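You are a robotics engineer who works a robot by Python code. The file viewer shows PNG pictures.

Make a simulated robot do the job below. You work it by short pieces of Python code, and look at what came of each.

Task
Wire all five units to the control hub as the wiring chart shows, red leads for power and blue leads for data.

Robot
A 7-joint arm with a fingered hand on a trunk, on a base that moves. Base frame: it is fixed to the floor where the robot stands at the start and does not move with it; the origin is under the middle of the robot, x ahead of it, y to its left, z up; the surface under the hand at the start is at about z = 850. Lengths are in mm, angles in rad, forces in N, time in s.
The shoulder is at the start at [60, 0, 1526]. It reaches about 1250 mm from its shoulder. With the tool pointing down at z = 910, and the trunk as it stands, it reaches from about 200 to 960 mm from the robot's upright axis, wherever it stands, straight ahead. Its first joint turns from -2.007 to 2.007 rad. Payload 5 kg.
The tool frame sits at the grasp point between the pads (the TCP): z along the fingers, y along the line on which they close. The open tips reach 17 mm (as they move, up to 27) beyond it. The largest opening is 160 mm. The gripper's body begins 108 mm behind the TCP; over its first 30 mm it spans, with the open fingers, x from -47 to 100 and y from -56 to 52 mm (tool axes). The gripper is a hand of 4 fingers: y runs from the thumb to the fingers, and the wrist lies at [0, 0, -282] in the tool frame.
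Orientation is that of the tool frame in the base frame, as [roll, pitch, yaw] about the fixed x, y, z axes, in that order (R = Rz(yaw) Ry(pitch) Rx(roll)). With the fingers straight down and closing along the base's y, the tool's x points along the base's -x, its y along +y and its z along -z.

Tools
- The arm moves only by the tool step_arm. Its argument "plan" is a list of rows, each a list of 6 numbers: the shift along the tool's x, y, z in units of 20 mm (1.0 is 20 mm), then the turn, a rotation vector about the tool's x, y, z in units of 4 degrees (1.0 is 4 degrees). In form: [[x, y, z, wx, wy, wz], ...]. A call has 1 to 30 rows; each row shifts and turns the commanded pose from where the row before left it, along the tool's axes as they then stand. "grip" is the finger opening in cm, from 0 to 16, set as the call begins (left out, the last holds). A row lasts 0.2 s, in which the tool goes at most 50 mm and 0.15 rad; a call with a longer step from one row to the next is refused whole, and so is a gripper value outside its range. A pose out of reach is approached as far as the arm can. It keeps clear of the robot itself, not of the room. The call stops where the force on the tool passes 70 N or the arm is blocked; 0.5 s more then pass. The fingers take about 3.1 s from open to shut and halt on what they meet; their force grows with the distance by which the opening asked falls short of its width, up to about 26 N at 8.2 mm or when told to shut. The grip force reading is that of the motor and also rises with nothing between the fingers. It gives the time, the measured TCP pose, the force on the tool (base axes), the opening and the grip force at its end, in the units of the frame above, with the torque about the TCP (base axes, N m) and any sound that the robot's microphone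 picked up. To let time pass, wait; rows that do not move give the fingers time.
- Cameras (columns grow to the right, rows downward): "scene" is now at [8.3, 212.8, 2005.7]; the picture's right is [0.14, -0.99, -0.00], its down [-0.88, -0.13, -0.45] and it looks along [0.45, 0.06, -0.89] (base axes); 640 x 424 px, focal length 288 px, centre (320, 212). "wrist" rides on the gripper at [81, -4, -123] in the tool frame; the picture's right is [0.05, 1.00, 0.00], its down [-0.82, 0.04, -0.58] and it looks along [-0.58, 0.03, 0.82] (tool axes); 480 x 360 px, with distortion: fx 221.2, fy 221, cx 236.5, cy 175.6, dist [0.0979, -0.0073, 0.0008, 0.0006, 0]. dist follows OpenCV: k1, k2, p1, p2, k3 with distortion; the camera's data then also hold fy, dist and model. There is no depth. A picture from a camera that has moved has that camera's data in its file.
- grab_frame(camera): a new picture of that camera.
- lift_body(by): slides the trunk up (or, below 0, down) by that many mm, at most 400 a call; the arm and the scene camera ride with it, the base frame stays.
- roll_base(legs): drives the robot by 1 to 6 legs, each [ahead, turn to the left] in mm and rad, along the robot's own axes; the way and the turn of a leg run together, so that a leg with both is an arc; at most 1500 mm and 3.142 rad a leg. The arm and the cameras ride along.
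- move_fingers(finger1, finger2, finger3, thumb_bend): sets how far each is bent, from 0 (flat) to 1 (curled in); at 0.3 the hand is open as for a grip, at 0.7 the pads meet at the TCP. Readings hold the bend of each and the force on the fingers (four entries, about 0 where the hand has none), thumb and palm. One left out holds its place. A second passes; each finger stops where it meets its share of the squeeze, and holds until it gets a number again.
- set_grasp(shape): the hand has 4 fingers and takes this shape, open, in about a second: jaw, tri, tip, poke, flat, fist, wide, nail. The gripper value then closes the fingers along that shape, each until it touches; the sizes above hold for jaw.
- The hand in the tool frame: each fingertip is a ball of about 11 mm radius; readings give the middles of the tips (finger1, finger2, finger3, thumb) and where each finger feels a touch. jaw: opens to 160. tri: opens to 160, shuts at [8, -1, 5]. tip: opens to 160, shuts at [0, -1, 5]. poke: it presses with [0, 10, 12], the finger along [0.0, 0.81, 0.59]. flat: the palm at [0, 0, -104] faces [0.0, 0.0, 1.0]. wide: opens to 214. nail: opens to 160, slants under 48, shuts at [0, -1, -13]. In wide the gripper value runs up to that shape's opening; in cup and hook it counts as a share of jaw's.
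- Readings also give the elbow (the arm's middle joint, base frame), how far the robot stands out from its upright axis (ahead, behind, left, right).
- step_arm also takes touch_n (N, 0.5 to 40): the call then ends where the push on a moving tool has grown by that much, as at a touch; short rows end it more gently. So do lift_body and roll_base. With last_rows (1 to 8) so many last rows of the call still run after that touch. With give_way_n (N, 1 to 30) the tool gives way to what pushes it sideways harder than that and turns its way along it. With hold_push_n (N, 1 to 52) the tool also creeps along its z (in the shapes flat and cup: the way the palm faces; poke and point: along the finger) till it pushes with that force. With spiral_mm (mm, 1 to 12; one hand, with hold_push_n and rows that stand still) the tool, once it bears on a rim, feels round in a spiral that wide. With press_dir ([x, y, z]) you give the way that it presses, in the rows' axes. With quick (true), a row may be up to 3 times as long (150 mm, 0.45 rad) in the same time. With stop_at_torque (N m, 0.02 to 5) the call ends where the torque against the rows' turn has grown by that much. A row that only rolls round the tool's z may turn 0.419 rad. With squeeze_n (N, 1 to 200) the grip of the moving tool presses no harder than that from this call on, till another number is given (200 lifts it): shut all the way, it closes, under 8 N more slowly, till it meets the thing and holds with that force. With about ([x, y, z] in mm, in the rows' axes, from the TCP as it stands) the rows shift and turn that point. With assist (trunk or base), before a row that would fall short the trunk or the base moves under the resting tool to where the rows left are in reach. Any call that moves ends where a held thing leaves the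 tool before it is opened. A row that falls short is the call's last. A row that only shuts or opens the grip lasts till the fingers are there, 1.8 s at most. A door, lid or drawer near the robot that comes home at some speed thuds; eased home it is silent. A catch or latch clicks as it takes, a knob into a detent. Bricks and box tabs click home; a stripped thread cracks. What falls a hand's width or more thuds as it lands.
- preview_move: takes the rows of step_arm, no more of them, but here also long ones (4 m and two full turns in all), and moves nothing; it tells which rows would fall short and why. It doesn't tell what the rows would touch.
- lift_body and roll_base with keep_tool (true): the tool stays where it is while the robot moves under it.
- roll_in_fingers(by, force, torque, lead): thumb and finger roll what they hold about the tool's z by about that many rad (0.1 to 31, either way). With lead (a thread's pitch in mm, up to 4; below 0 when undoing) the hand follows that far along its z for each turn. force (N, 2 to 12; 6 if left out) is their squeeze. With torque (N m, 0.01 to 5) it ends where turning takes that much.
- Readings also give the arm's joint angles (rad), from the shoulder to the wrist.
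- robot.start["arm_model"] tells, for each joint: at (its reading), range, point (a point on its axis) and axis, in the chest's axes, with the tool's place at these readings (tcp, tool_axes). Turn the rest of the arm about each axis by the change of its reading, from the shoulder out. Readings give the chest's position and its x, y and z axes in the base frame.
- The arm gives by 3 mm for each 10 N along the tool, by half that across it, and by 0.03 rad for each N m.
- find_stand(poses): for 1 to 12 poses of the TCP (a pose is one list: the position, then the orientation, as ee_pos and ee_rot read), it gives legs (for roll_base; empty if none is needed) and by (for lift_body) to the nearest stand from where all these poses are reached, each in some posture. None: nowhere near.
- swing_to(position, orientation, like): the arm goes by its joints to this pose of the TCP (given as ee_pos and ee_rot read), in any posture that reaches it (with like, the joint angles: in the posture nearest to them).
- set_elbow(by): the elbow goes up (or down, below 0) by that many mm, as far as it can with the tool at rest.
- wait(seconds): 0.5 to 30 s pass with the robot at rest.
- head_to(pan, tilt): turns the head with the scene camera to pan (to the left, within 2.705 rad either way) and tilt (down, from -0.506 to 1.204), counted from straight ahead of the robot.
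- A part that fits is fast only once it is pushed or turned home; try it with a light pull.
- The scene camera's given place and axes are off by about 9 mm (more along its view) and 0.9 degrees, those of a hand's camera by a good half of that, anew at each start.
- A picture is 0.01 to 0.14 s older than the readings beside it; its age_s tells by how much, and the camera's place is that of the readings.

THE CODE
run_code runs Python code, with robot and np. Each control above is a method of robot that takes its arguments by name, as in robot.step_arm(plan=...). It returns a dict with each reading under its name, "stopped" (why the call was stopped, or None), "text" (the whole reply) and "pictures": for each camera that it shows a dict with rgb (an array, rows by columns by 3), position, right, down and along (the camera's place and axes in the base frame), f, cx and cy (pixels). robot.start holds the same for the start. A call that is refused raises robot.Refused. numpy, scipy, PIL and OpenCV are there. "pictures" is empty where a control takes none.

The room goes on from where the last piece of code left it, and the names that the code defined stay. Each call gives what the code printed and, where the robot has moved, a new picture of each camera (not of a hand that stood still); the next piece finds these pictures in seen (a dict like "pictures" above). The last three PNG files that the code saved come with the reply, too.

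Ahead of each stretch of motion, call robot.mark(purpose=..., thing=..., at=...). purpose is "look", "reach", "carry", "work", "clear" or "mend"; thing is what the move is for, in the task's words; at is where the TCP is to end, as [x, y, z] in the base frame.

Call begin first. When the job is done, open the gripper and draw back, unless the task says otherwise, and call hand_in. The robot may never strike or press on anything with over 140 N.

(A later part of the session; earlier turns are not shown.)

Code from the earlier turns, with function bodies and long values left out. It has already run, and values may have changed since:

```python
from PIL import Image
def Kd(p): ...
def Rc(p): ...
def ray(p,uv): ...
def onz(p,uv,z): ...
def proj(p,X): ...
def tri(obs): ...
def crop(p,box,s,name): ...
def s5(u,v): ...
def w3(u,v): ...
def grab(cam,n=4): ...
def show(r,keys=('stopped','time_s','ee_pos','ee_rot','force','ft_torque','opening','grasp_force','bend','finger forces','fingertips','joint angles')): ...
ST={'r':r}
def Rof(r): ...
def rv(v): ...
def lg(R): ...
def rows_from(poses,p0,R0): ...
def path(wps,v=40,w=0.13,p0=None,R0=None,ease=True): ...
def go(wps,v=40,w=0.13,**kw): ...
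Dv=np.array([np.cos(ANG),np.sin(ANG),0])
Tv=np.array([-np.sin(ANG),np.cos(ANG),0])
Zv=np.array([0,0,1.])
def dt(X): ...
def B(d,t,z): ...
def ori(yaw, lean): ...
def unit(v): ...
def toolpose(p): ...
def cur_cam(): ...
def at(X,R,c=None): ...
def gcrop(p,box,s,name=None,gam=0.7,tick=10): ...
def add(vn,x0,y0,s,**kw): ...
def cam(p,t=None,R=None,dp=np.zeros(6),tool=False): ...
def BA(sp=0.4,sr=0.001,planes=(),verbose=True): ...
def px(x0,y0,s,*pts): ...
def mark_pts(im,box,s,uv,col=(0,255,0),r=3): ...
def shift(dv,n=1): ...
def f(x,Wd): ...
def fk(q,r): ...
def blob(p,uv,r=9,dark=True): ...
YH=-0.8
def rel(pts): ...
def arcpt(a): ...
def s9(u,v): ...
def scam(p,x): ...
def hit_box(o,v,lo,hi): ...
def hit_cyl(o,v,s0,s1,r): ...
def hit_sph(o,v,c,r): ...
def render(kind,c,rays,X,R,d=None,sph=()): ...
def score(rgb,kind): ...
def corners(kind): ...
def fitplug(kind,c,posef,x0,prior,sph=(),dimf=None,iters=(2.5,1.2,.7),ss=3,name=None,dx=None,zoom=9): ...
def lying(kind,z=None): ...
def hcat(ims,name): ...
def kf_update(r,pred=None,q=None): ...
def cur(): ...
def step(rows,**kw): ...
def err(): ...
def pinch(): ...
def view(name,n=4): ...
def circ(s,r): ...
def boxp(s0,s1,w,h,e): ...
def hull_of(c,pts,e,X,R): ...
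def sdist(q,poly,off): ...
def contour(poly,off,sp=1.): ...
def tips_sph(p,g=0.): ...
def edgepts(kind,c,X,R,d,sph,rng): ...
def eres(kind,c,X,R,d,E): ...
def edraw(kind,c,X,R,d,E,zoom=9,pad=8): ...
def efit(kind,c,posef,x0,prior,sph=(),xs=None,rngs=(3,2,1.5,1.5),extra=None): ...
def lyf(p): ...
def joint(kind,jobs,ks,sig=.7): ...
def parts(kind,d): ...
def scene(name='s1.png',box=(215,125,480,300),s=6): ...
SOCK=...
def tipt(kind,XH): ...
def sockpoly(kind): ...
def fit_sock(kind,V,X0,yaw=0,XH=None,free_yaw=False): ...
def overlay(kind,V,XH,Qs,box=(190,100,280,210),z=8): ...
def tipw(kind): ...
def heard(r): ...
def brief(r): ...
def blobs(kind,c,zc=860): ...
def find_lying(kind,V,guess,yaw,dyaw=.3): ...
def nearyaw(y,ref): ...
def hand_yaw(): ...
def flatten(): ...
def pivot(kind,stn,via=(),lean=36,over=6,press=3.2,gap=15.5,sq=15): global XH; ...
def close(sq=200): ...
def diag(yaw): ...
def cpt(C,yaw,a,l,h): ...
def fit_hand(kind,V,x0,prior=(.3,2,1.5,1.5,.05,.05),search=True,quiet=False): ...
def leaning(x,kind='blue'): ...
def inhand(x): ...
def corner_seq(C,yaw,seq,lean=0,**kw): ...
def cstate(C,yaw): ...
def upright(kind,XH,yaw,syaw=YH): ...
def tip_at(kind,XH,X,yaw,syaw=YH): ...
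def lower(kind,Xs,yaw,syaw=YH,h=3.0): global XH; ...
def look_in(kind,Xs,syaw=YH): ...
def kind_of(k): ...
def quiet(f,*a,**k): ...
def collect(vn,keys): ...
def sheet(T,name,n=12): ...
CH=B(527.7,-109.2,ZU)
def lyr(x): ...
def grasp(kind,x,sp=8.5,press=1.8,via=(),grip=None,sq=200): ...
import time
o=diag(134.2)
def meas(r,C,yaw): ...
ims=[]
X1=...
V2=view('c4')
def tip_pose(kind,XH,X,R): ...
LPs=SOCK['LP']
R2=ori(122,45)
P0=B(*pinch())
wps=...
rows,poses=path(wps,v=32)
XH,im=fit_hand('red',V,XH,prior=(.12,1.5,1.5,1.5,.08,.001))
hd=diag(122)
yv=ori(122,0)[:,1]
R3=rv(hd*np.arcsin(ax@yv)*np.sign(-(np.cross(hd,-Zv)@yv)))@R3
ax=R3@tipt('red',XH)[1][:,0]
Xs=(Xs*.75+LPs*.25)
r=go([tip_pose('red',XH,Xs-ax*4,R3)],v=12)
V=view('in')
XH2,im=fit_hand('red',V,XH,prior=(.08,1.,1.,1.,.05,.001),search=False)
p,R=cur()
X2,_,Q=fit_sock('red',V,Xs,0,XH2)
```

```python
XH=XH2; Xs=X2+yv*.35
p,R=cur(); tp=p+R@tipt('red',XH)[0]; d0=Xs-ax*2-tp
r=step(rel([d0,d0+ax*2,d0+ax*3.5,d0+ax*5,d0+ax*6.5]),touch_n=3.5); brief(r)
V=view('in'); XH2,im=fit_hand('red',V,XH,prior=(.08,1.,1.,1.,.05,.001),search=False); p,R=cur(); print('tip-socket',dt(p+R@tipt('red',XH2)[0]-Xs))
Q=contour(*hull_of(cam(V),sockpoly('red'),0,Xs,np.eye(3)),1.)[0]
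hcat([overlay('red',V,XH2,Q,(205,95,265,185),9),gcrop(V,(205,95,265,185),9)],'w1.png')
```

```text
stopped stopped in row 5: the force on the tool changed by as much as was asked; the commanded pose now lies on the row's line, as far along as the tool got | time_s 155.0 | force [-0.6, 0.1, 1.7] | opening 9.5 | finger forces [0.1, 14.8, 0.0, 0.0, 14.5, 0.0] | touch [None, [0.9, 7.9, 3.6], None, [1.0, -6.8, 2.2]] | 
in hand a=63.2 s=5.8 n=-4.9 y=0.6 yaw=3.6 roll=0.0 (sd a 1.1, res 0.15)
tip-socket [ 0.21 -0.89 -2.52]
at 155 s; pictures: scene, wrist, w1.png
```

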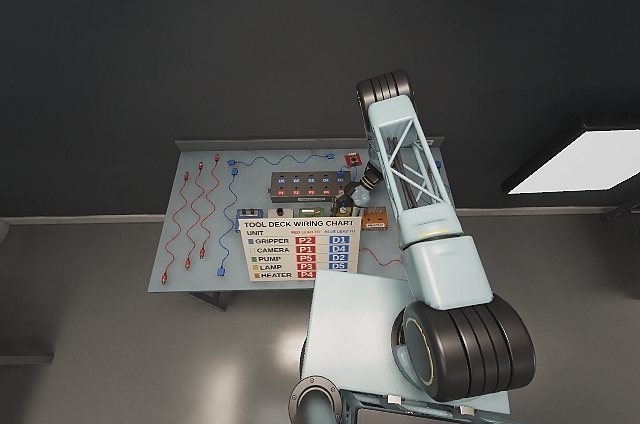

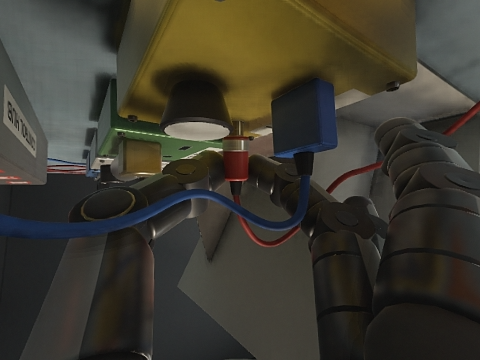

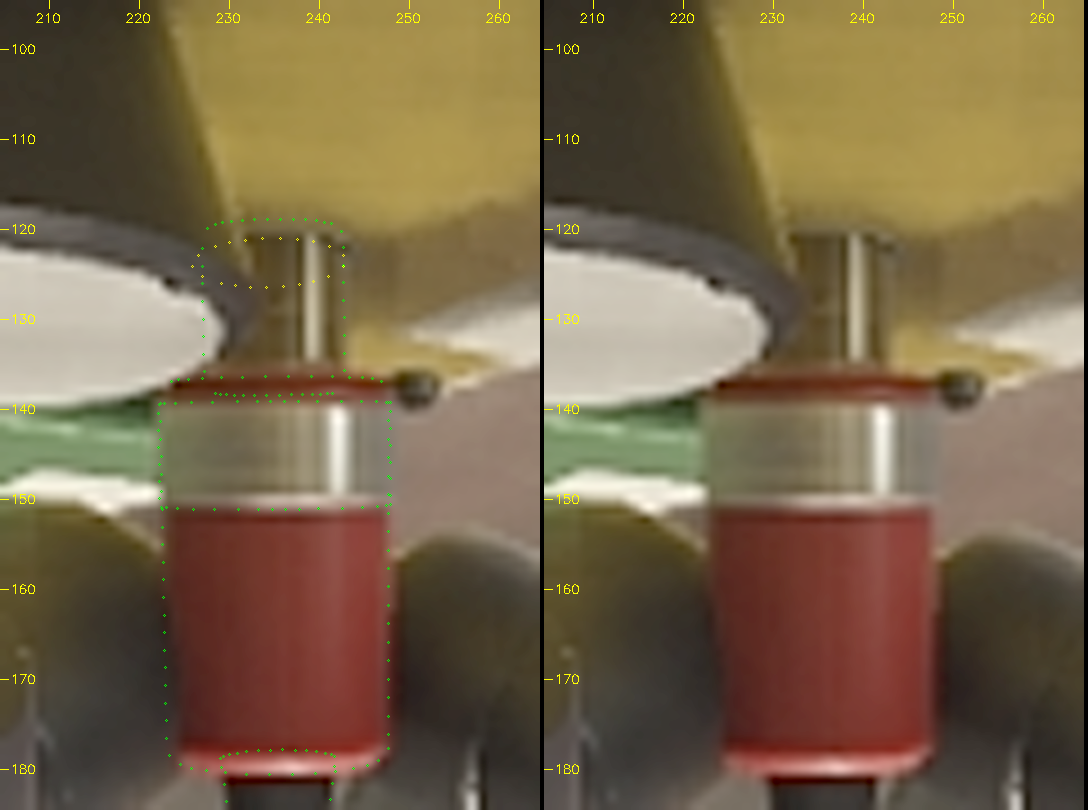

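```python
XH=XH2
r=step(rel([hd*2.5-Zv*.5,hd*5-Zv*1.2,hd*7-Zv*2.4,hd*8.3-Zv*4])+[[0]*6]*2,touch_n=12); brief(r)
V=view('in'); XH2,im=fit_hand('red',V,XH-[.18,0,0,0,0,0],prior=(.1,1.,1.,1.,.05,.001),search=False); p,R=cur(); print('tip-socket',dt(p+R@tipt('red',XH2)[0]-Xs))
Q=contour(*hull_of(cam(V),sockpoly('red'),0,Xs,np.eye(3)),1.)[0]
hcat([overlay('red',V,XH2,Q,(205,105,265,195),9),gcrop(V,(205,105,265,195),9)],'w1.png')
```

```text
stopped None | time_s 156.3 | force [-3.3, 4.1, 7.0] | mean force [-2.9, 3.77, 6.15] | opening 9.7 | finger forces [0.0, 23.6, 0.0, 0.0, 23.9, 0.1] | touch [None, [1.2, 7.8, 3.7], None, [0.3, -7.1, 1.8]] | 
in hand a=52.6 s=6.6 n=-4.8 y=0.7 yaw=3.8 roll=0.0 (sd a 1.2, res 0.27)
tip-socket [ 0.99 -1.87 -6.78]
at 156 s; pictures: scene, wrist, w1.png
```

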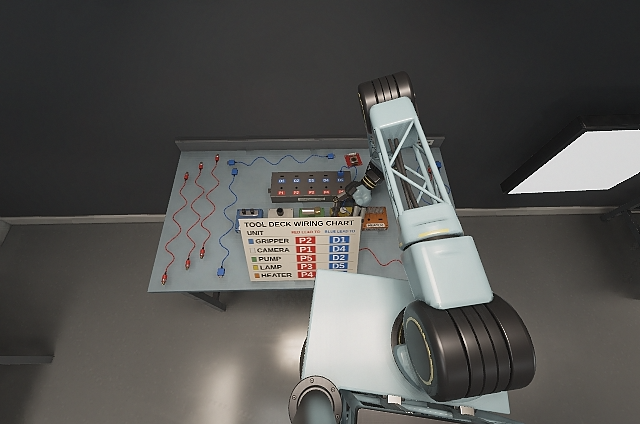

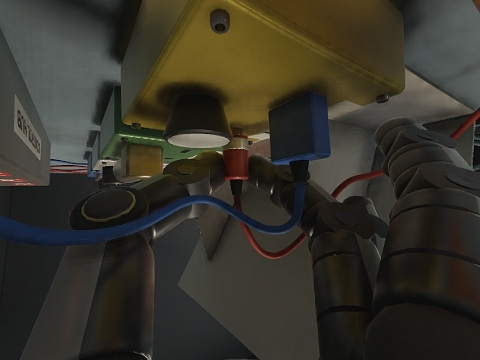

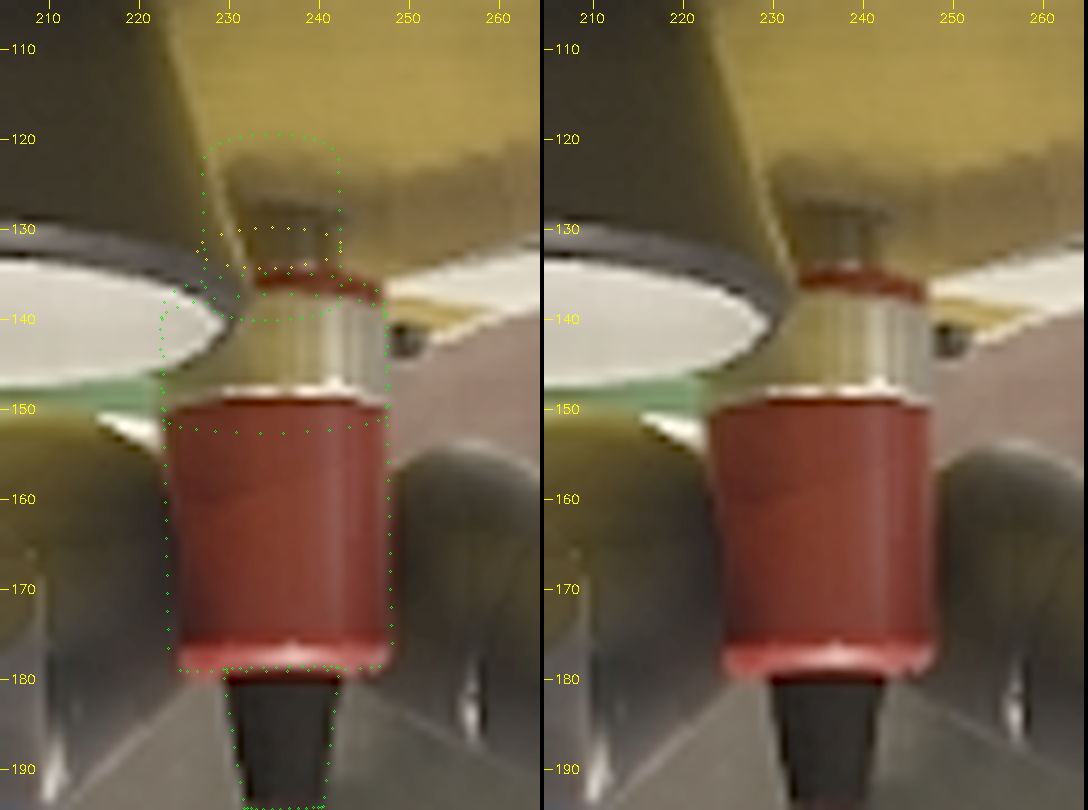

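```python
r=step(shift(-Zv*9-hd*.3,4)+[[0]*6],touch_n=14); brief(r)
V=view('in'); gcrop(V,(195,105,285,205),8,'w1.png',gam=.55)
```

```text
stopped None | time_s 157.6 | force [-4.3, 3.5, 15.2] | opening 9.7 | finger forces [0.0, 25.3, 0.1, 0.1, 24.2, 0.0] | touch [None, [1.5, 8.5, 3.4], None, [0.6, -7.7, 2.0]] | 
['heard: snap']
at 158 s; pictures: scene, wrist, w1.png
```

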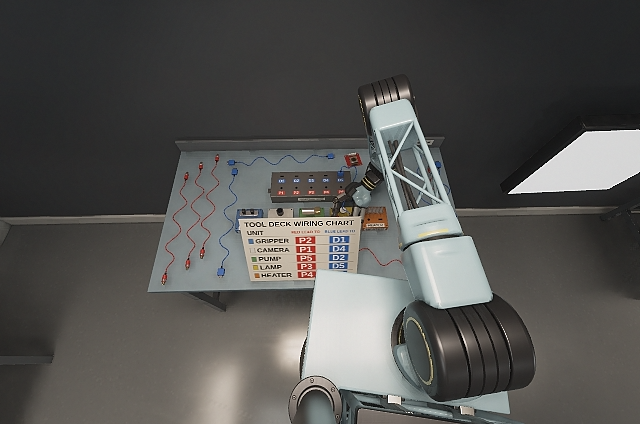

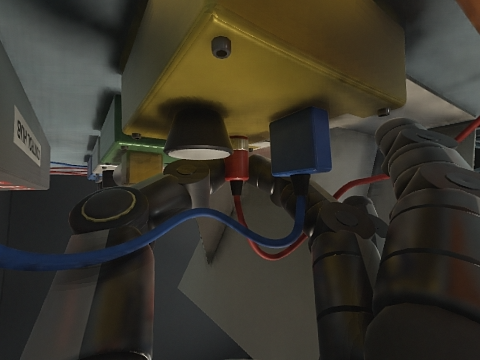

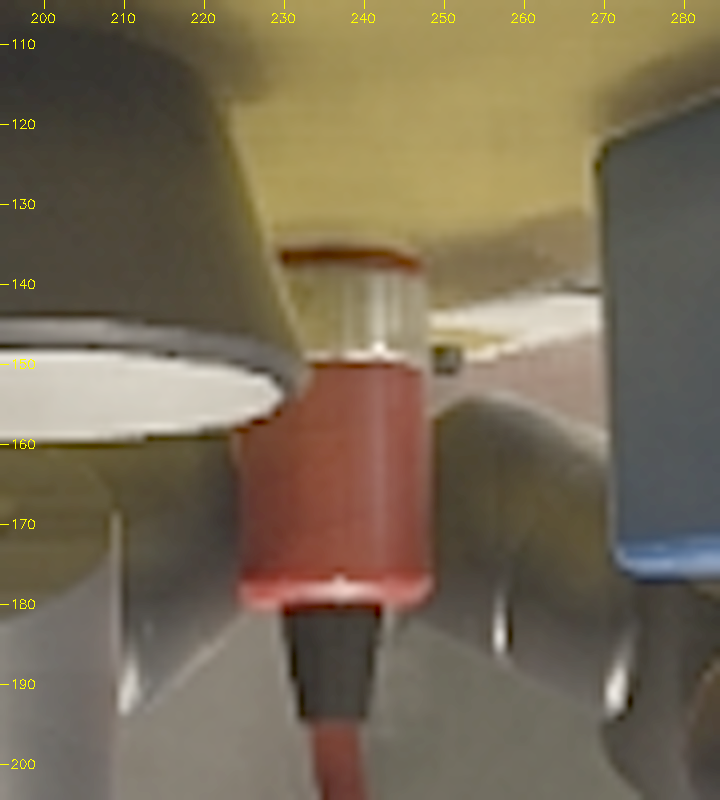

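```python
def ori3(yaw,lean,roll=0):
    # roll (deg) about the horizontal heading line; >0 lifts the finger side
    h=-diag(yaw); return rv(h*np.radians(roll))@ori(yaw,lean)
Rk=ori3(0,-50,6); print('finger side z',Rk[2,1], dt(Rk[:,2]))
P0=B(*pinch())
def plan_out():
    return [at(P0+Zv*30+hd*14,ori(122,46)),at(B(600,55,1005),ori(116,30)),at(B(560,-120,1020),ori(70,-2)),at(B(450,-215,985),ori3(20,-36,4)),at(B(392,-234,925),Rk)]
rows,poses=path(plan_out(),v=36); print(len(rows)); print(robot.preview_move(plan=rows)['text'])
```

```text
finger side z 0.10452846326765347 [-0.77  0.07 -0.64]
23
every row is in reach
fingertips at the last pose, as now bent (base frame): [[392.0, -79.0, 959.0], [423.0, -153.0, 927.0], [429.0, -69.0, 912.0], [430.0, -183.0, 926.0]]
at 158 s; pictures: scene, wrist
```

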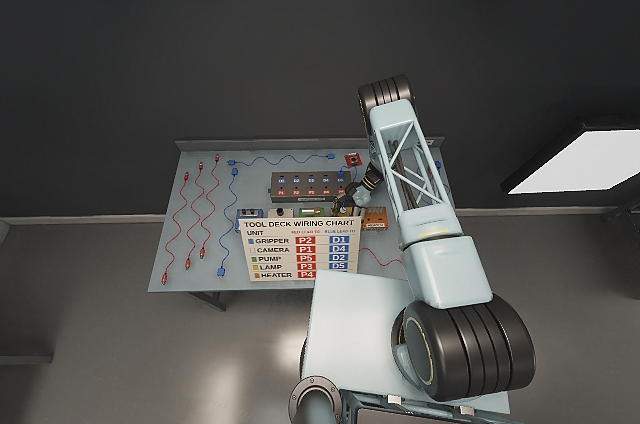

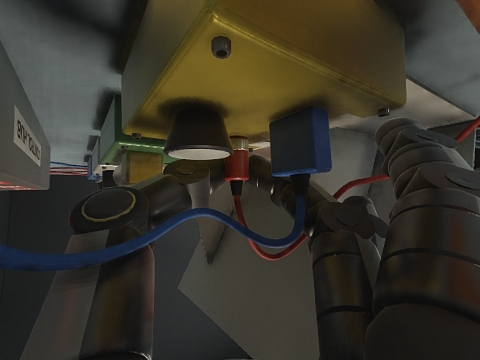

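```python
def release(g,un):
    r=step(shift(un,1)); r=step([[0]*6],grip=g); 
    for i in range(3):
        if max(r['finger forces'])<1.5: break
        r=step([[0]*6])
    brief(r); return r
robot.mark(purpose='clear',thing='red plug in the LAMP power socket',at=[float(v) for v in plan_out()[1][0]])
r=release(2.5,Zv*3.5-hd*.8); P0=B(*pinch())
if max(r['finger forces'])<2:
    wps=plan_out(); rows,poses=path(wps,v=36)
    r=step(rows[:6]); brief(r)
    if not r['stopped']:
        robot.mark(purpose='reach',thing='red lead: second plug',at=[float(v) for v in wps[-1][0]])
        r=step(rows[6:]); brief(r); print(r['joint angles'],r['fingertips'],pinch())
V=view('n'); s=scene()
```

```text
stopped None | time_s 160.2 | force [0.7, -0.3, -0.2] | mean force [0.0, -0.2, 0.51] | opening 24.0 | finger forces [0.0, 0.0, 0.0, 0.1, 0.0, 0.0] | 
stopped None | time_s 162.1 | force [0.2, -0.2, 0.3] | opening 23.7 | finger forces [0.0, 0.0, 0.0, 0.1, 0.0, 0.0] | 
stopped None | time_s 165.9 | force [0.5, -0.1, 0.6] | opening 23.9 | finger forces [0.0, 0.1, 0.1, 0.0, 0.1, 0.0] | 
[-0.447, 1.759, -0.869, 1.588, -2.222, -1.269, 0.52] [[29.8, 121.5, -12.0], [0.3, 23.1, 7.2], [-28.9, 123.8, -14.2], [-0.3, -24.8, 4.7]] [ 392.44 -233.8   926.18]
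at 166 s; pictures: scene, wrist, s1.png
```

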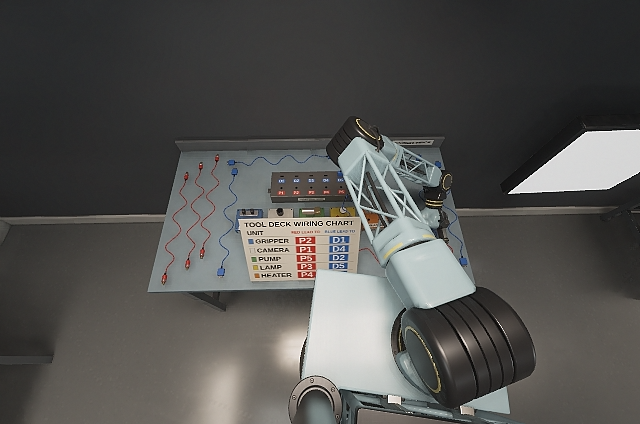

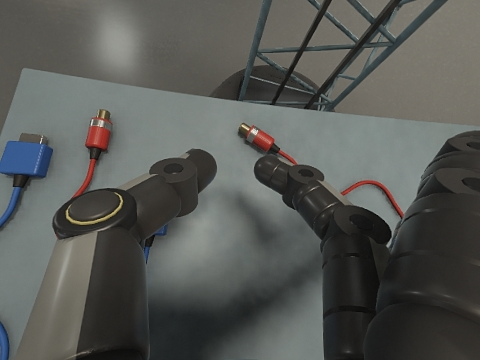

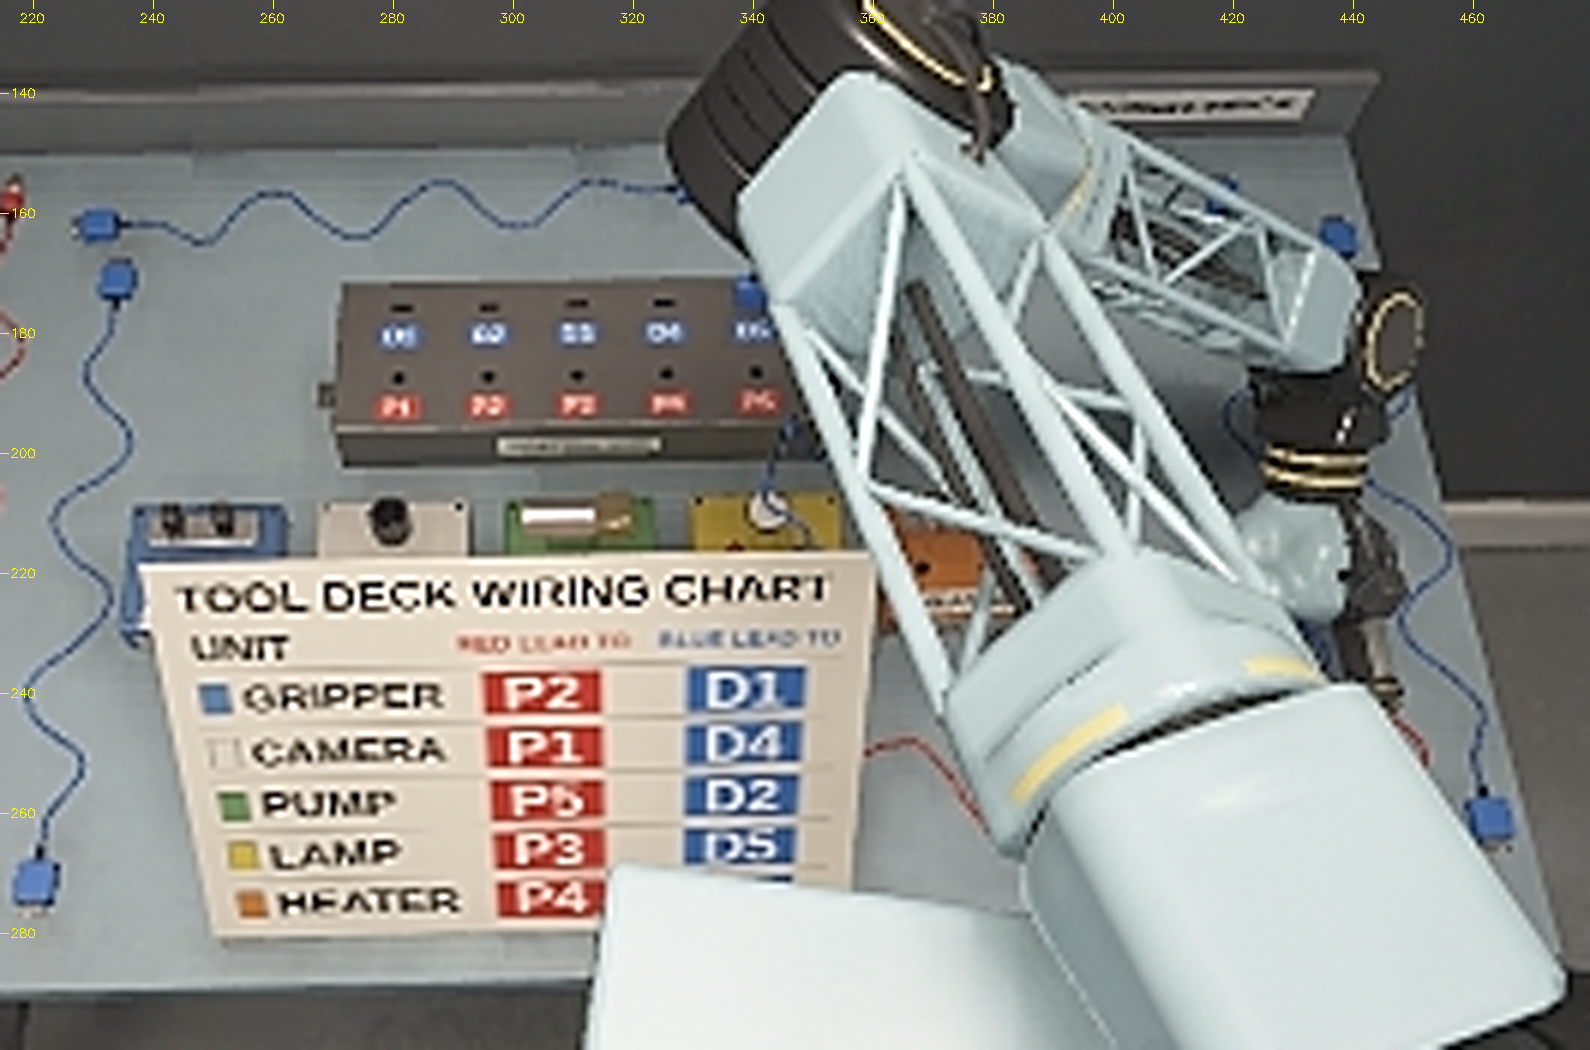

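```python
c=cam(V); g=dt(onz(c,np.array([262.,141]),858)); print(g, dt(onz(c,np.array([244.,131]),858)), 'edge',dt(onz(c,np.array([240.,101]),850)))
x,im=find_lying('red',V,g,238); Image.fromarray(im).save('w1.png')
```

```text
[ 338.09 -196.03  858.  ] [ 328.56 -215.76  858.  ] edge [ 288.12 -220.06  850.  ]
lying red rear d=342.1 t=-186.9 heading 240.2 dz -0.1 rms 0.08 res 0.24
at 166 s; pictures: w1.png
```

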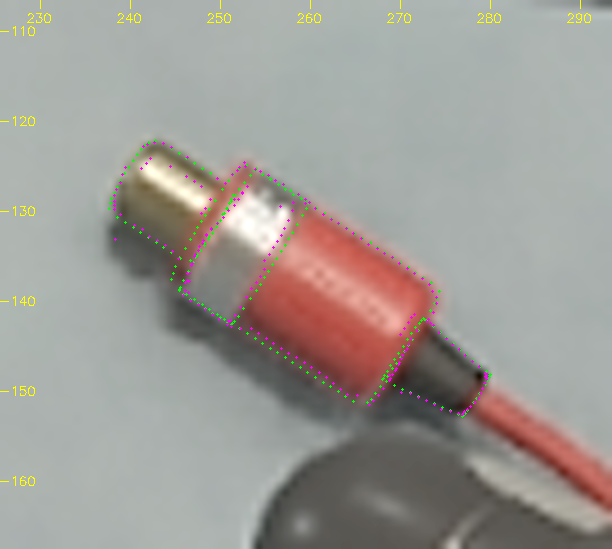

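```python
def grasp2(kind,x,lean,roll,sp=9,press=1.8,via=(),grip=None,yaw=None,shut=True):
    yaw=np.degrees(x[2])+180 if yaw is None else yaw; R=ori3(yaw,lean,roll); P=B(x[0]+sp*np.cos(x[2]),x[1]+sp*np.sin(x[2]),0); c=np.array([0,-0.8,4.4])
    wp=list(via)+([at(P+[0,0,888],R,c)] if pinch()[2]>897 else [])+[at(P+[0,0,868],R,c)]
    kw={} if grip is None else {'grip':grip}
    r=go(wp,v=25,**kw)
    if r['stopped']: return r
    r=step(shift((0,0,-9),3),touch_n=3); print('bench at',pinch(),r.get('touch'),r['stopped'] is not None, r['finger forces'])
    if not shut: return r
    r=step(shift((0,0,-press),1)); r=close(200); print(r['fingertips']); return r
Pg=B(x[0]+9*np.cos(x[2]),x[1]+9*np.sin(x[2]),864)
robot.mark(purpose='reach',thing='red lead: second plug',at=[float(v) for v in at(Pg,ori3(60.2,-38,3))[0]])
r=grasp2('red',x,-38,3,shut=False); print(r['elbow'],r['joint angles'])
V=view('g'); x2,im=find_lying('red',V,g,240); p,R=cur(); print('P in plug frame', rv(Zv*x2[2]).T@(pinch()-[x2[0],x2[1],858.25])); Image.fromarray(im).save('w1.png')
```

```text
bench at [ 337.58 -197.16  866.64] [None, None, None, [-8.2, -28.6, 19.1]] True [0.0, 0.1, 0.0, 0.1, 0.9, 0.0]
[448.0, 305.8, 1459.0] [-0.71, 1.642, -0.503, 2.037, -1.93, -0.182, -0.326]
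lying red rear d=341.7 t=-187.7 heading 239.7 dz -0.2 rms 0.11 res 0.21
P in plug frame [10.26  1.21  8.39]
at 169 s; pictures: scene, wrist, w1.png
```

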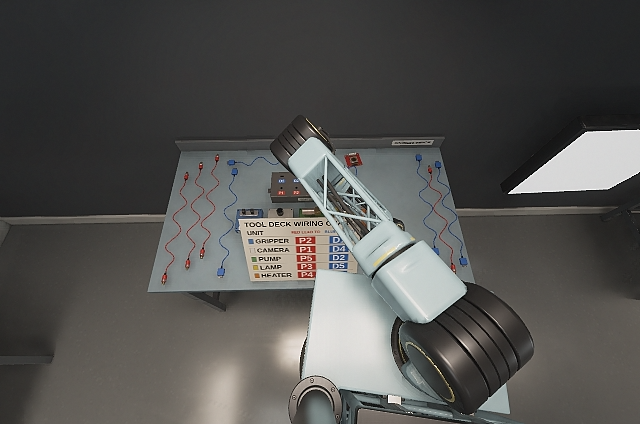

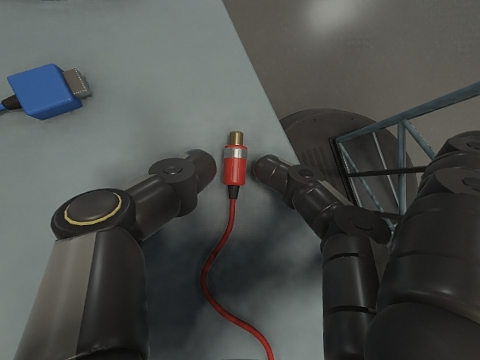

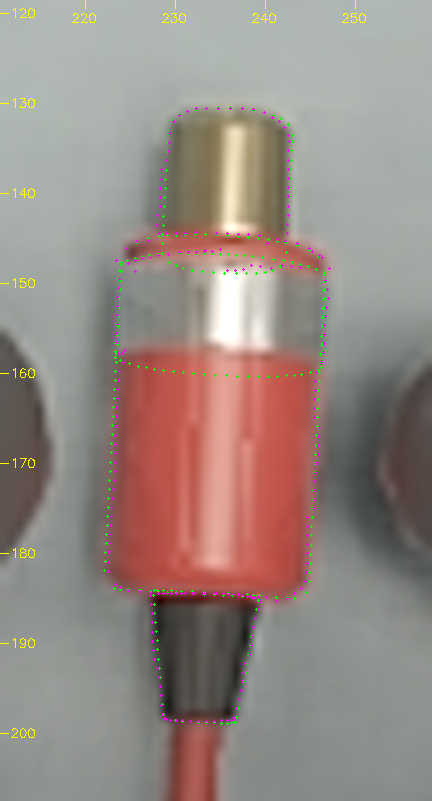

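```python
Pn=B(x2[0]+9.5*np.cos(x2[2]),x2[1]+9.5*np.sin(x2[2]),0); Rn=ori3(59.7,-38,-2); cc=np.array([0,-0.8,4.4])
p,R=cur(); z0=pinch()[2]
r=step(rows_from([at(Pn+Zv*(z0-1.8),Rn,cc),at(Pn+Zv*(z0-3.5),Rn,cc),at(Pn+Zv*(z0-5.2),Rn,cc)],p,R)+[[0]*6],touch_n=9); brief(r); print(pinch(),r['ee_pos'])
r=close(200); print(r['fingertips'])
V=view('g2'); XH,im=fit_hand('red',V,[np.radians(52),9,6,-.5,0,0],prior=(.04,2,1.5,1.5,.08,.001),search=False); Image.fromarray(im).save('w1.png')
```

```text
stopped stopped in row 4: the force on the tool changed by as much as was asked; the commanded pose now lies on the row's line, as far along as the tool got | time_s 170.7 | force [0.2, 0.2, 1.3] | opening 25.0 | finger forces [0.0, 1.5, 0.0, 0.0, 0.0, 0.0] | touch [None, [-6.4, 21.2, 18.6], None, None] | 
[ 335.27 -196.32  864.86] [364.2, -135.0, 868.5]
stopped None | time_s 171.8 | force [-0.4, -0.8, 4.1] | mean force [0.04, 0.09, 2.33] | opening 11.1 | finger forces [0.0, 10.4, 0.1, 0.0, 10.4, 0.0] | touch [None, [-2.7, 6.7, 7.8], None, [-2.5, -8.7, 7.2]] | 
[[30.1, 118.3, -9.2], [0.2, 13.3, 4.0], [-30.3, 120.7, -11.7], [0.3, -16.5, 2.8]]
in hand a=50.1 s=12.0 n=7.1 y=-0.9 yaw=4.6 roll=0.0 (sd a 1.0, res 0.33)
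at 172 s; pictures: scene, wrist, w1.png
```

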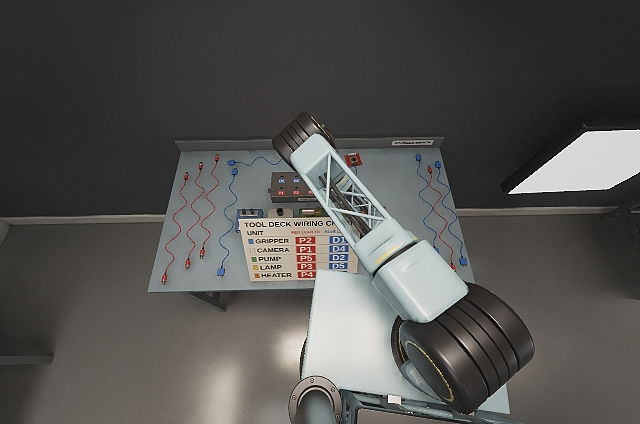

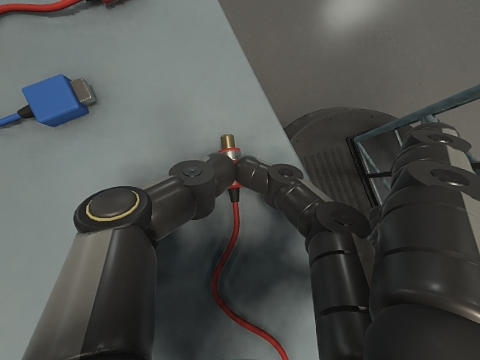

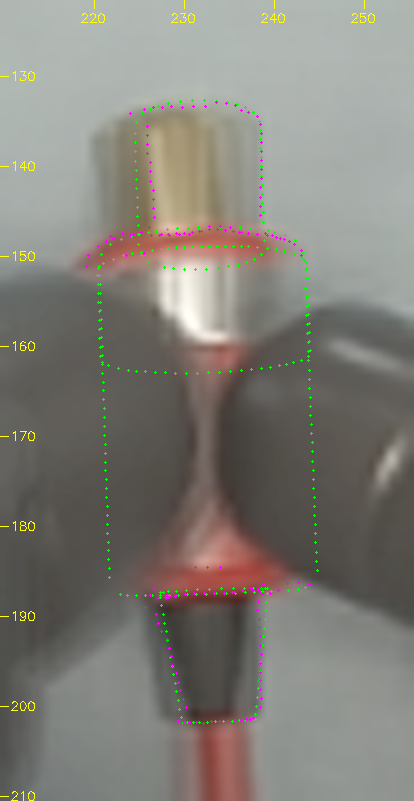

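```python
r=robot.wait(seconds=.5); ST['r']=r; brief(r); print(r['fingertips'])
V=view('g3'); gcrop(V,(180,110,290,220),7,'w1.png')
```

```text
stopped None | time_s 172.8 | force [0.0, -0.5, 10.8] | mean force [-0.34, -0.42, 9.51] | opening 8.9 | finger forces [0.1, 19.1, 0.0, 0.0, 19.5, 0.1] | touch [None, [-2.8, 6.0, 11.4], None, [-2.6, -7.9, 8.1]] | 
[[30.5, 103.0, 2.7], [0.9, 9.4, 3.2], [-30.3, 98.3, 2.7], [-0.2, -10.8, 0.4]]
at 173 s; pictures: scene, wrist, w1.png
```

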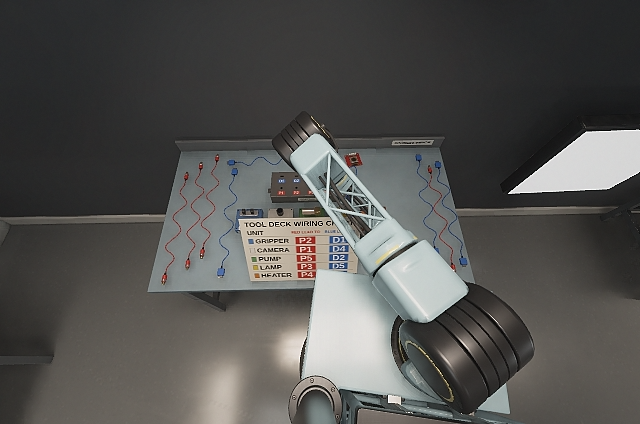

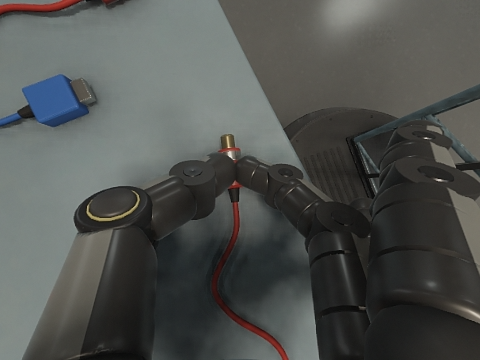

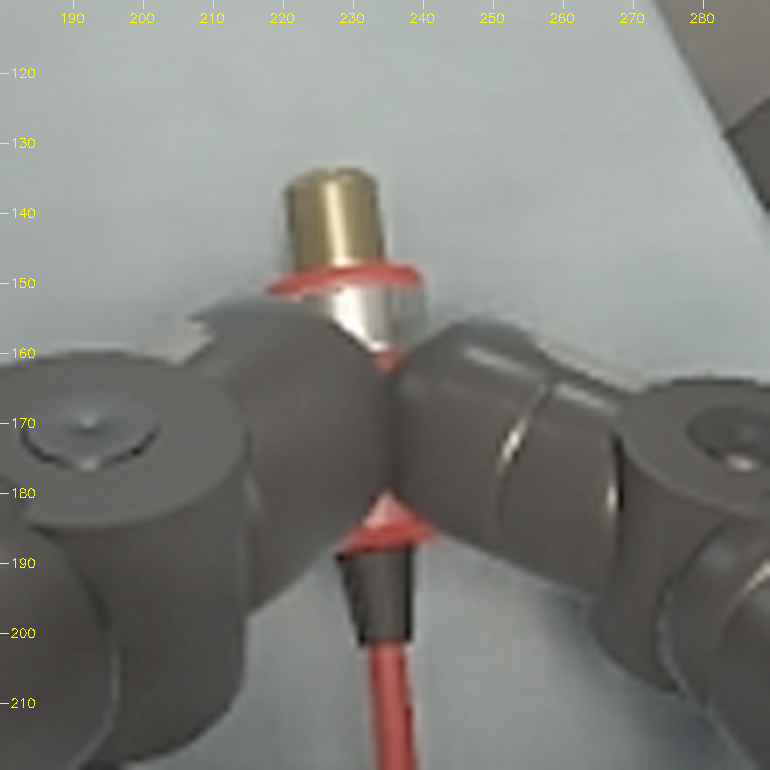

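```python
robot.mark(purpose='mend',thing='red lead: second plug',at=[float(v) for v in at(Pn+Zv*872,ori(55,0))[0]])
r=step(shift(Zv*3,1),grip=2.5); r=go([at(Pn+Zv*872,ori(55,0),cc)],v=25); brief(r)
V=view('g4'); x,im=find_lying('red',V,g,234); Image.fromarray(im).save('w1.png'); print(r['fingertips'])
```

```text
stopped None | time_s 176.2 | force [0.5, 0.0, 0.6] | opening 24.8 | finger forces [0.0, 0.0, 0.1, 0.1, 0.1, 0.0] | 
lying red rear d=343.1 t=-185.9 heading 248.3 dz 0.0 rms 0.09 res 0.24
[[29.3, 126.0, -14.8], [-0.1, 23.4, 6.1], [-29.8, 122.7, -12.6], [0.7, -24.2, 4.2]]
at 176 s; pictures: scene, wrist, w1.png
```

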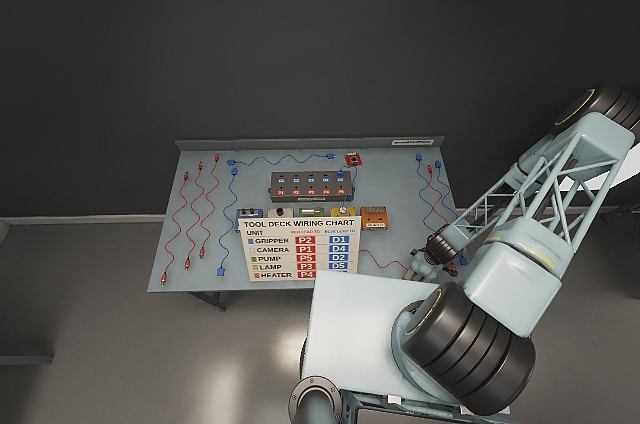

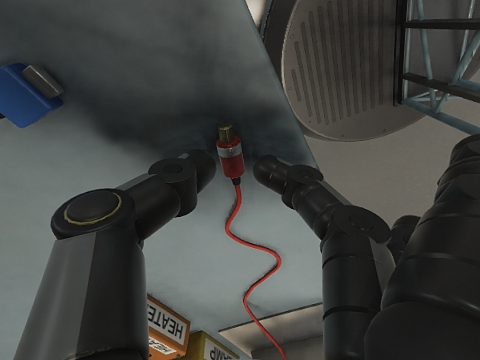

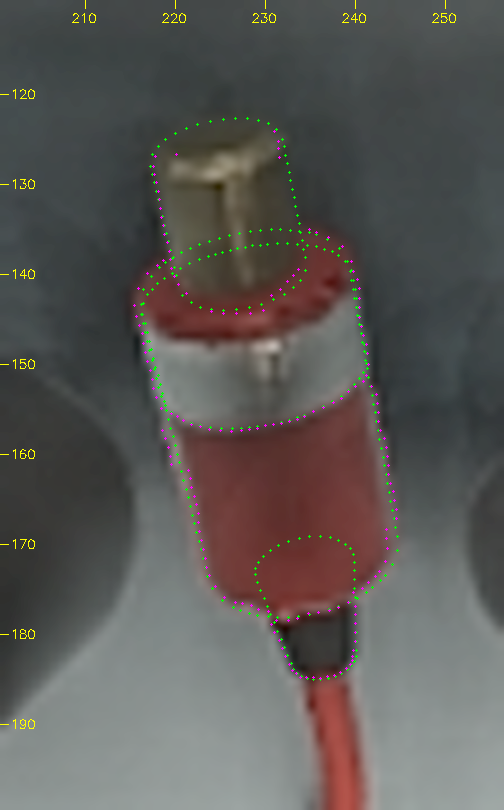

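```python
print(r['elbow'],r['joint angles'])
robot.mark(purpose='reach',thing='red lead: second plug',at=[float(v) for v in at(B(x[0]+10*np.cos(x[2]),x[1]+10*np.sin(x[2]),863),ori(68.3,0))[0]])
r=grasp('red',x,sp=10,press=2.3)
V=view('g5',2); XH,im=fit_hand('red',V,[np.radians(90),9,5.5,-.5,0,0],prior=(.04,2,1.5,1.5,.08,.001),search=False); Image.fromarray(im).save('w1.png')
```

```text
[478.1, -272.3, 1589.0] [0.588, 1.37, 0.129, 2.236, -2.859, 0.482, -0.372]
bench at [ 338.97 -195.3   864.61] None True
stopped None | time_s 180.4 | force [1.3, -0.3, 4.5] | mean force [1.69, -0.69, 5.39] | opening 12.6 | finger forces [0.0, 16.4, 0.1, 0.0, 20.0, 0.0] | touch [None, [0.4, 6.2, 7.0], None, [0.2, -11.8, 10.2]] | 
[-0.5, 12.8, 4.8] [-0.1, -19.0, 3.1]
in hand a=90.2 s=8.6 n=5.2 y=-1.7 yaw=-0.1 roll=-0.0 (sd a 0.8, res 0.10)
at 180 s; pictures: scene, wrist, w1.png
```

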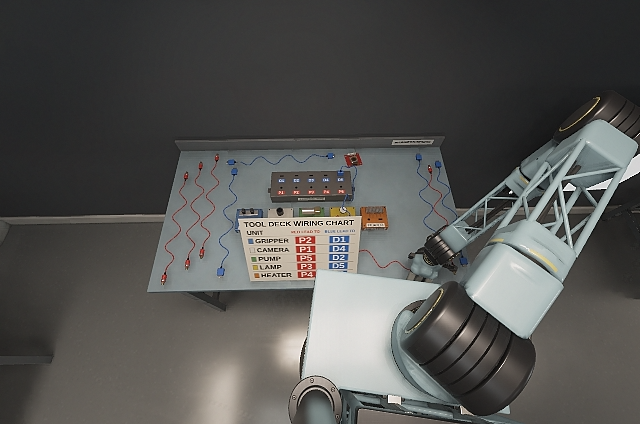

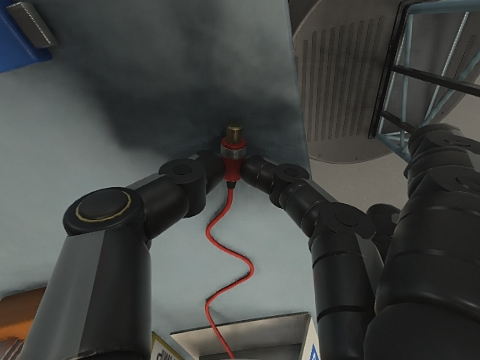

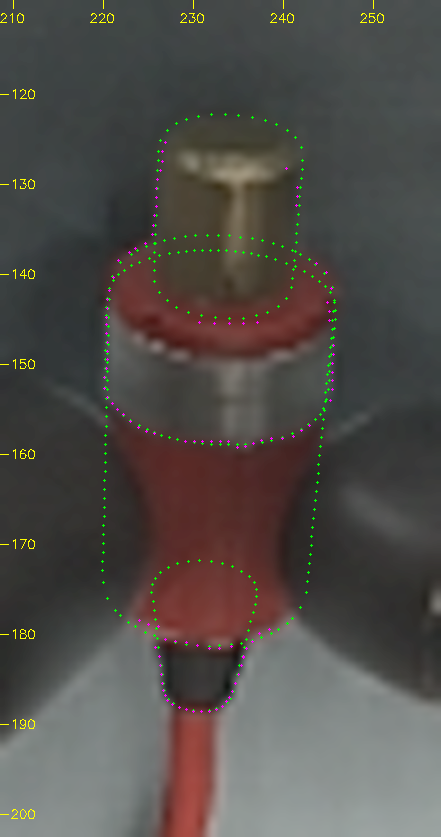

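```python
def simstroke(cmd,s,n,a=90,kind='red',N=8,mu=.55,rho=7.3,muc=.6,off=(0,0),trace=False):
    # frame: x out, z up, corner at origin; plug tip direction es=(sin a,-cos a), en=(cos a,sin a)
    a=np.radians(a); Rr=8.25 if kind=='red' else 6.1; C=np.array([.2,.37]); cmd=np.array(cmd,float)+off
    L=np.r_[0,np.cumsum(np.linalg.norm(np.diff(cmd,axis=0),axis=1))]; u=np.r_[np.arange(0,L[-1],.02),np.full(150,L[-1])]; cs=np.c_[np.interp(u,L,cmd[:,0]),np.interp(u,L,cmd[:,1])]
    anchor=None; F=np.zeros(2); out=[]; Fm=0; nmax=n; lmargin=9
    for i,Pc in enumerate(cs):
        es=np.array([np.sin(a),-np.cos(a)]); en=np.array([np.cos(a),np.sin(a)]); Q=np.stack([es,en]); K=np.linalg.inv(Q@np.diag(C)@Q.T)
        q=-Q@Pc+[s,n]  # corner in plug frame (from rear, from axis), unloaded
        pen=q[1]+Rr
        if pen<=0: f=np.zeros(2); anchor=None
        else:
            if anchor is None: anchor=q[0]
            f=K@np.array([q[0]-anchor,pen])
            if abs(f[0])>muc*f[1]:
                Ci=np.linalg.inv(K); sg=np.sign(f[0]); fn=pen/(Ci[1,1]+Ci[1,0]*sg*muc); f=np.array([sg*muc*fn,fn]); anchor=q[0]-(Ci@f)[0]
            lmargin=min(lmargin,anchor)
        T=0 if anchor is None else (anchor-s)*f[1]+(Rr+n)*f[0]   # >0 raises a
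        sq=2*N*(n/np.sqrt(17.**2-n*n) if kind=='red' else np.sign(n)*max(abs(n)-5.6,0)/10)
        w=np.array([f[0],f[1]-sq,T/rho])/(2*N*mu); m=np.linalg.norm(w)
        if m>1:
            k=min((m-1)*.5,.05)/m; s-=k*w[0]; n-=k*w[1]; a+=k*w[2]/rho
        Fm=max(Fm,np.linalg.norm(f)); nmax=max(nmax,n)
        if abs(n)>8: break
        if trace and i%100==0: print(Pc.round(1),'a %.0f s %.1f n %.1f'%(np.degrees(a),s,n),f.round(1),None if anchor is None else round(anchor,1))
    return np.round([np.degrees(a),s,n,Fm,nmax,lmargin],1)
print('check',simstroke([(1.5,13),(1.5,7),(5.1,3.4),(7,2.4),(7.8,1.1),(7.3,-1.7)],5.2,5.2,87,N=8), simstroke([(1.5,13),(1.5,7),(5.1,3.4)],5.2,5.2,87,N=9))
for cmd in ([(3,15),(3,8),(6,6),(9,3),(10.5,0),(10.8,-3)],[(4.5,15),(4.5,8),(7,5.5),(9.5,2.5),(11,-1),(11,-4)],[(5.5,15),(5.5,7),(8,4),(10,0),(10.5,-4),(10,-6)]):
    print(cmd)
    for kw in({},{'off':(1,1)},{'off':(-1,-1)},{'muc':.3},{'muc':1},{'rho':6},{'mu':.45},{'N':12}): print('  ',kw,simstroke(cmd,8.6,5.6,**kw))
```

```text
check [51.6  7.3 -3.7 13.9  5.2  1.4] [66.4  6.4 -0.6 15.6  5.2  4.3]
[(3, 15), (3, 8), (6, 6), (9, 3), (10.5, 0), (10.8, -3)]
   {} [40.1 10.4 -0.6 13.7  5.6  2.2]
   {'off': (1, 1)} [36.4 10.3  1.4 12.6  5.6  2.8]
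   {'off': (-1, -1)} [45.5 10.6 -3.1 14.   5.6  1.7]
   {'muc': 0.3} [42.6  9.7 -1.  13.7  5.6  1. ]
   {'muc': 1} [37.8 10.9 -0.4 13.7  5.6  3.2]
   {'rho': 6} [33.7  9.7  0.2 13.8  5.6  2.3]
   {'mu': 0.45} [41.8 10.2 -1.2 12.2  5.6  1.6]
   {'N': 12} [33.2 10.8  1.2 16.6  5.6  4.2]
[(4.5, 15), (4.5, 8), (7, 5.5), (9.5, 2.5), (11, -1), (11, -4)]
   {} [37.1  9.8 -0.7 13.2  5.6  1. ]
   {'off': (1, 1)} [34.2  9.7  1.2 12.2  5.6  1.6]
   {'off': (-1, -1)} [41.3 10.  -2.9 13.5  5.6  0.5]
   {'muc': 0.3} [39.2  9.2 -1.  13.2  5.6 -0.1]
   {'muc': 1} [35.1 10.3 -0.4 13.2  5.6  2. ]
   {'rho': 6} [30.7  9.1  0.2 13.4  5.6  1.1]
   {'mu': 0.45} [38.2  9.6 -1.1 11.8  5.6  0.5]
   {'N': 12} [31.6 10.2  0.9 16.1  5.6  2.8]
[(5.5, 15), (5.5, 7), (8, 4), (10, 0), (10.5, -4), (10, -6)]
   {} [33.   9.4 -2.1 12.9  5.6 -0.1]
   {'off': (1, 1)} [30.2  9.3 -0.1 12.7  5.6  0.5]
   {'off': (-1, -1)} [37.6  9.5 -4.5 13.2  5.6 -0.8]
   {'muc': 0.3} [34.9  8.8 -2.4 12.9  5.6 -1.2]
   {'muc': 1} [31.4  9.9 -1.8 12.9  5.6  0.8]
   {'rho': 6} [25.9  8.7 -1.  13.1  5.6 -0.2]
   {'mu': 0.45} [34.2  9.2 -2.6 11.5  5.6 -0.7]
   {'N': 12} [28.   9.7 -0.5 17.5  5.6  1.4]
at 180 s; pictures: none, as the robot has not moved
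```

```python
from scipy.optimize import minimize
import math
def simfast(cmd,s,n,a=90,kind='red',N=8,mu=.55,rho=7.3,muc=.6,off=(0,0),ds=.04):
    a=math.radians(a); Rr=8.25 if kind=='red' else 6.1; cx,cz=.2,.37; cmd=np.array(cmd,float)+off
    L=np.r_[0,np.cumsum(np.linalg.norm(np.diff(cmd,axis=0),axis=1))]; u=np.r_[np.linspace(0,L[-1],int(24/ds)),np.full(40,L[-1])]
    anchor=None; Fm=0; nmax=n; lm=9
    for px_,pz in zip(np.interp(u,L,cmd[:,0]).tolist(),np.interp(u,L,cmd[:,1]).tolist()):
        sa,ca=math.sin(a),math.cos(a); c00=cx*sa*sa+cz*ca*ca; c11=cx*ca*ca+cz*sa*sa; c01=(cx-cz)*sa*ca
        q0=s-(px_*sa-pz*ca); pen=n-(px_*ca+pz*sa)+Rr
        if pen<=0: f0=f1=0; anchor=None; T=0
        else:
            if anchor is None: anchor=q0
            det=c00*c11-c01*c01; e=q0-anchor; f0=(c11*e-c01*pen)/det; f1=(c00*pen-c01*e)/det
            if abs(f0)>muc*f1:
                sg=1 if f0>0 else -1; f1=pen/(c11+c01*sg*muc); f0=sg*muc*f1; anchor=q0-(c00*f0+c01*f1)
            lm=min(lm,anchor); T=(anchor-s)*f1+(Rr+n)*f0
        sq=2*N*(n/math.sqrt(289-n*n) if kind=='red' else math.copysign(max(abs(n)-5.6,0)/10,n)); k=1/(2*N*mu)
        w0,w1,w2=f0*k,(f1-sq)*k,T/rho*k; m=math.sqrt(w0*w0+w1*w1+w2*w2)
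        if m>1: k=min((m-1)*.6,.15)/m; s-=k*w0; n-=k*w1; a+=k*w2/rho
        Fm=max(Fm,math.hypot(f0,f1)); nmax=max(nmax,n)
        if abs(n)>8: break
    return np.array([math.degrees(a),s,n,Fm,nmax,lm])
PERT=[{},{'off':(.8,.8)},{'off':(-.8,-.8)},{'off':(.8,-.8)},{'muc':.35},{'muc':1},{'rho':6.3},{'rho':8},{'mu':.45},{'N':11},{'N':6}]
def design(kind,s,n,a0,at_,x0,nt=0,verbose=True,smax=11.5):
    def cmd(x): return [(x[0],n+(8.25 if kind=='red' else 6.1)+1)]+[tuple(q) for q in x[1:].reshape(-1,2)]
    def cost(x):
        c=0
        for kw in PERT:
            o=simfast(cmd(x),s,n,a0,kind,**kw); c+=(max(o[0]-at_,0)/8)**2+((o[2]-nt)/1.5)**2+(max(1.6-o[5],0)/.5)**2+(max(o[1]-smax,0)/.7)**2+(max(o[4]-n,0)/.2)**2
        return c+.3*np.sum(np.diff(x[1:].reshape(-1,2),2,axis=0)**2)*.1
    s_=minimize(cost,x0,method='Powell',options=dict(maxfev=900,xtol=.1,ftol=.01)); c=np.round(cmd(s_.x),1)
    if verbose:
        print(c.tolist(),round(s_.fun,1))
        for kw in PERT: print('  ',kw,simfast(c,s,n,a0,kind,**kw).round(1))
    return c
t0=time.time(); CM=design('red',8.6,5.6,90,22,np.array([4.5,5,8,8,5.5,10.5,1.5,11,-2,10.3,-5])); print(time.time()-t0)
```

```text
[[1.2, 14.8], [10.3, 5.8], [10.6, 3.3], [10.2, 0.8], [9.2, -1.7], [8.7, -4.3]] 1.5
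   {} [17.5 10.5 -0.1  9.4  5.6  5. ]
   {'off': (0.8, 0.8)} [21.8  9.4  0.7 10.1  5.6  3.6]
   {'off': (-0.8, -0.8)} [14.9 11.6 -0.8  9.6  5.6  5.8]
   {'off': (0.8, -0.8)} [13.  10.9  1.   8.6  5.6  5. ]
   {'muc': 0.35} [20.4  9.9 -0.3  9.2  5.6  3.8]
   {'muc': 1} [15.  10.9  0.1  9.6  5.7  5.8]
   {'rho': 6.3} [10.8  9.9  0.5  9.7  5.6  5.2]
   {'rho': 8} [21.9 10.8 -0.5  9.3  5.6  4.9]
   {'mu': 0.45} [15.5 10.5 -0.1  8.3  5.6  5. ]
   {'N': 11} [18.6 10.1  0.5 13.5  5.6  4.7]
   {'N': 6} [17.3 10.8 -0.4  7.1  5.6  5. ]
5.058420896530151
at 180 s; pictures: none, as the robot has not moved
```

```python
def cpose(C,yaw,out,up,side=0): 
    R=ori(yaw,0); return at(C+diag(yaw)*out+Zv*up+R[:,1]*side,R,np.array([0,XH[3],4.4]))
P0=B(*pinch())
wps=[at(P0+Zv*25+Dv*3,ori(66,0)),at(B(450,-160,925),ori(54,0)),cpose(CH,44.2,3,34),cpose(CH,44.2,1.2,20)]
robot.mark(purpose='carry',thing='red lead: second plug, to the corner where it is swivelled tip-down',at=[float(v) for v in wps[-1][0]])
r=go(wps,v=30); brief(r); print(r['elbow'],r['joint angles'])
V=view('c0'); XH,im=fit_hand('red',V,XH,prior=(.1,1.5,1.5,1.5,.08,.001),search=False)
def boxlines(V,box,z,C,dirs,L=60):
    im=gcrop(V,box,z); c=cam(V)
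    for dv in dirs: mark_pts(im,box,z,proj(c,np.array([C+dv*k for k in np.arange(0,L,2.)])),col=(0,255,255),r=1)
    return im
Dr=rv(Zv*np.radians(YH))@Dv; Tr=rv(Zv*np.radians(YH))@Tv
hcat([im,boxlines(V,(170,110,310,260),6,CH,[Dr,Tr,-Zv])],'w1.png')
```

```text
stopped None | time_s 182.9 | force [0.3, 0.2, -0.5] | opening 10.9 | finger forces [0.0, 4.5, 0.0, 0.0, 4.2, 0.0] | touch [None, [0.0, 6.1, 9.0], None, [-0.2, -10.0, 9.2]] | 
[528.7, -152.9, 1636.2] [0.339, 1.279, 0.295, 2.016, -2.018, 0.314, -0.728]
in hand a=91.4 s=8.0 n=5.7 y=-1.6 yaw=0.1 roll=-0.0 (sd a 0.9, res 0.12)
at 183 s; pictures: scene, wrist, w1.png
```

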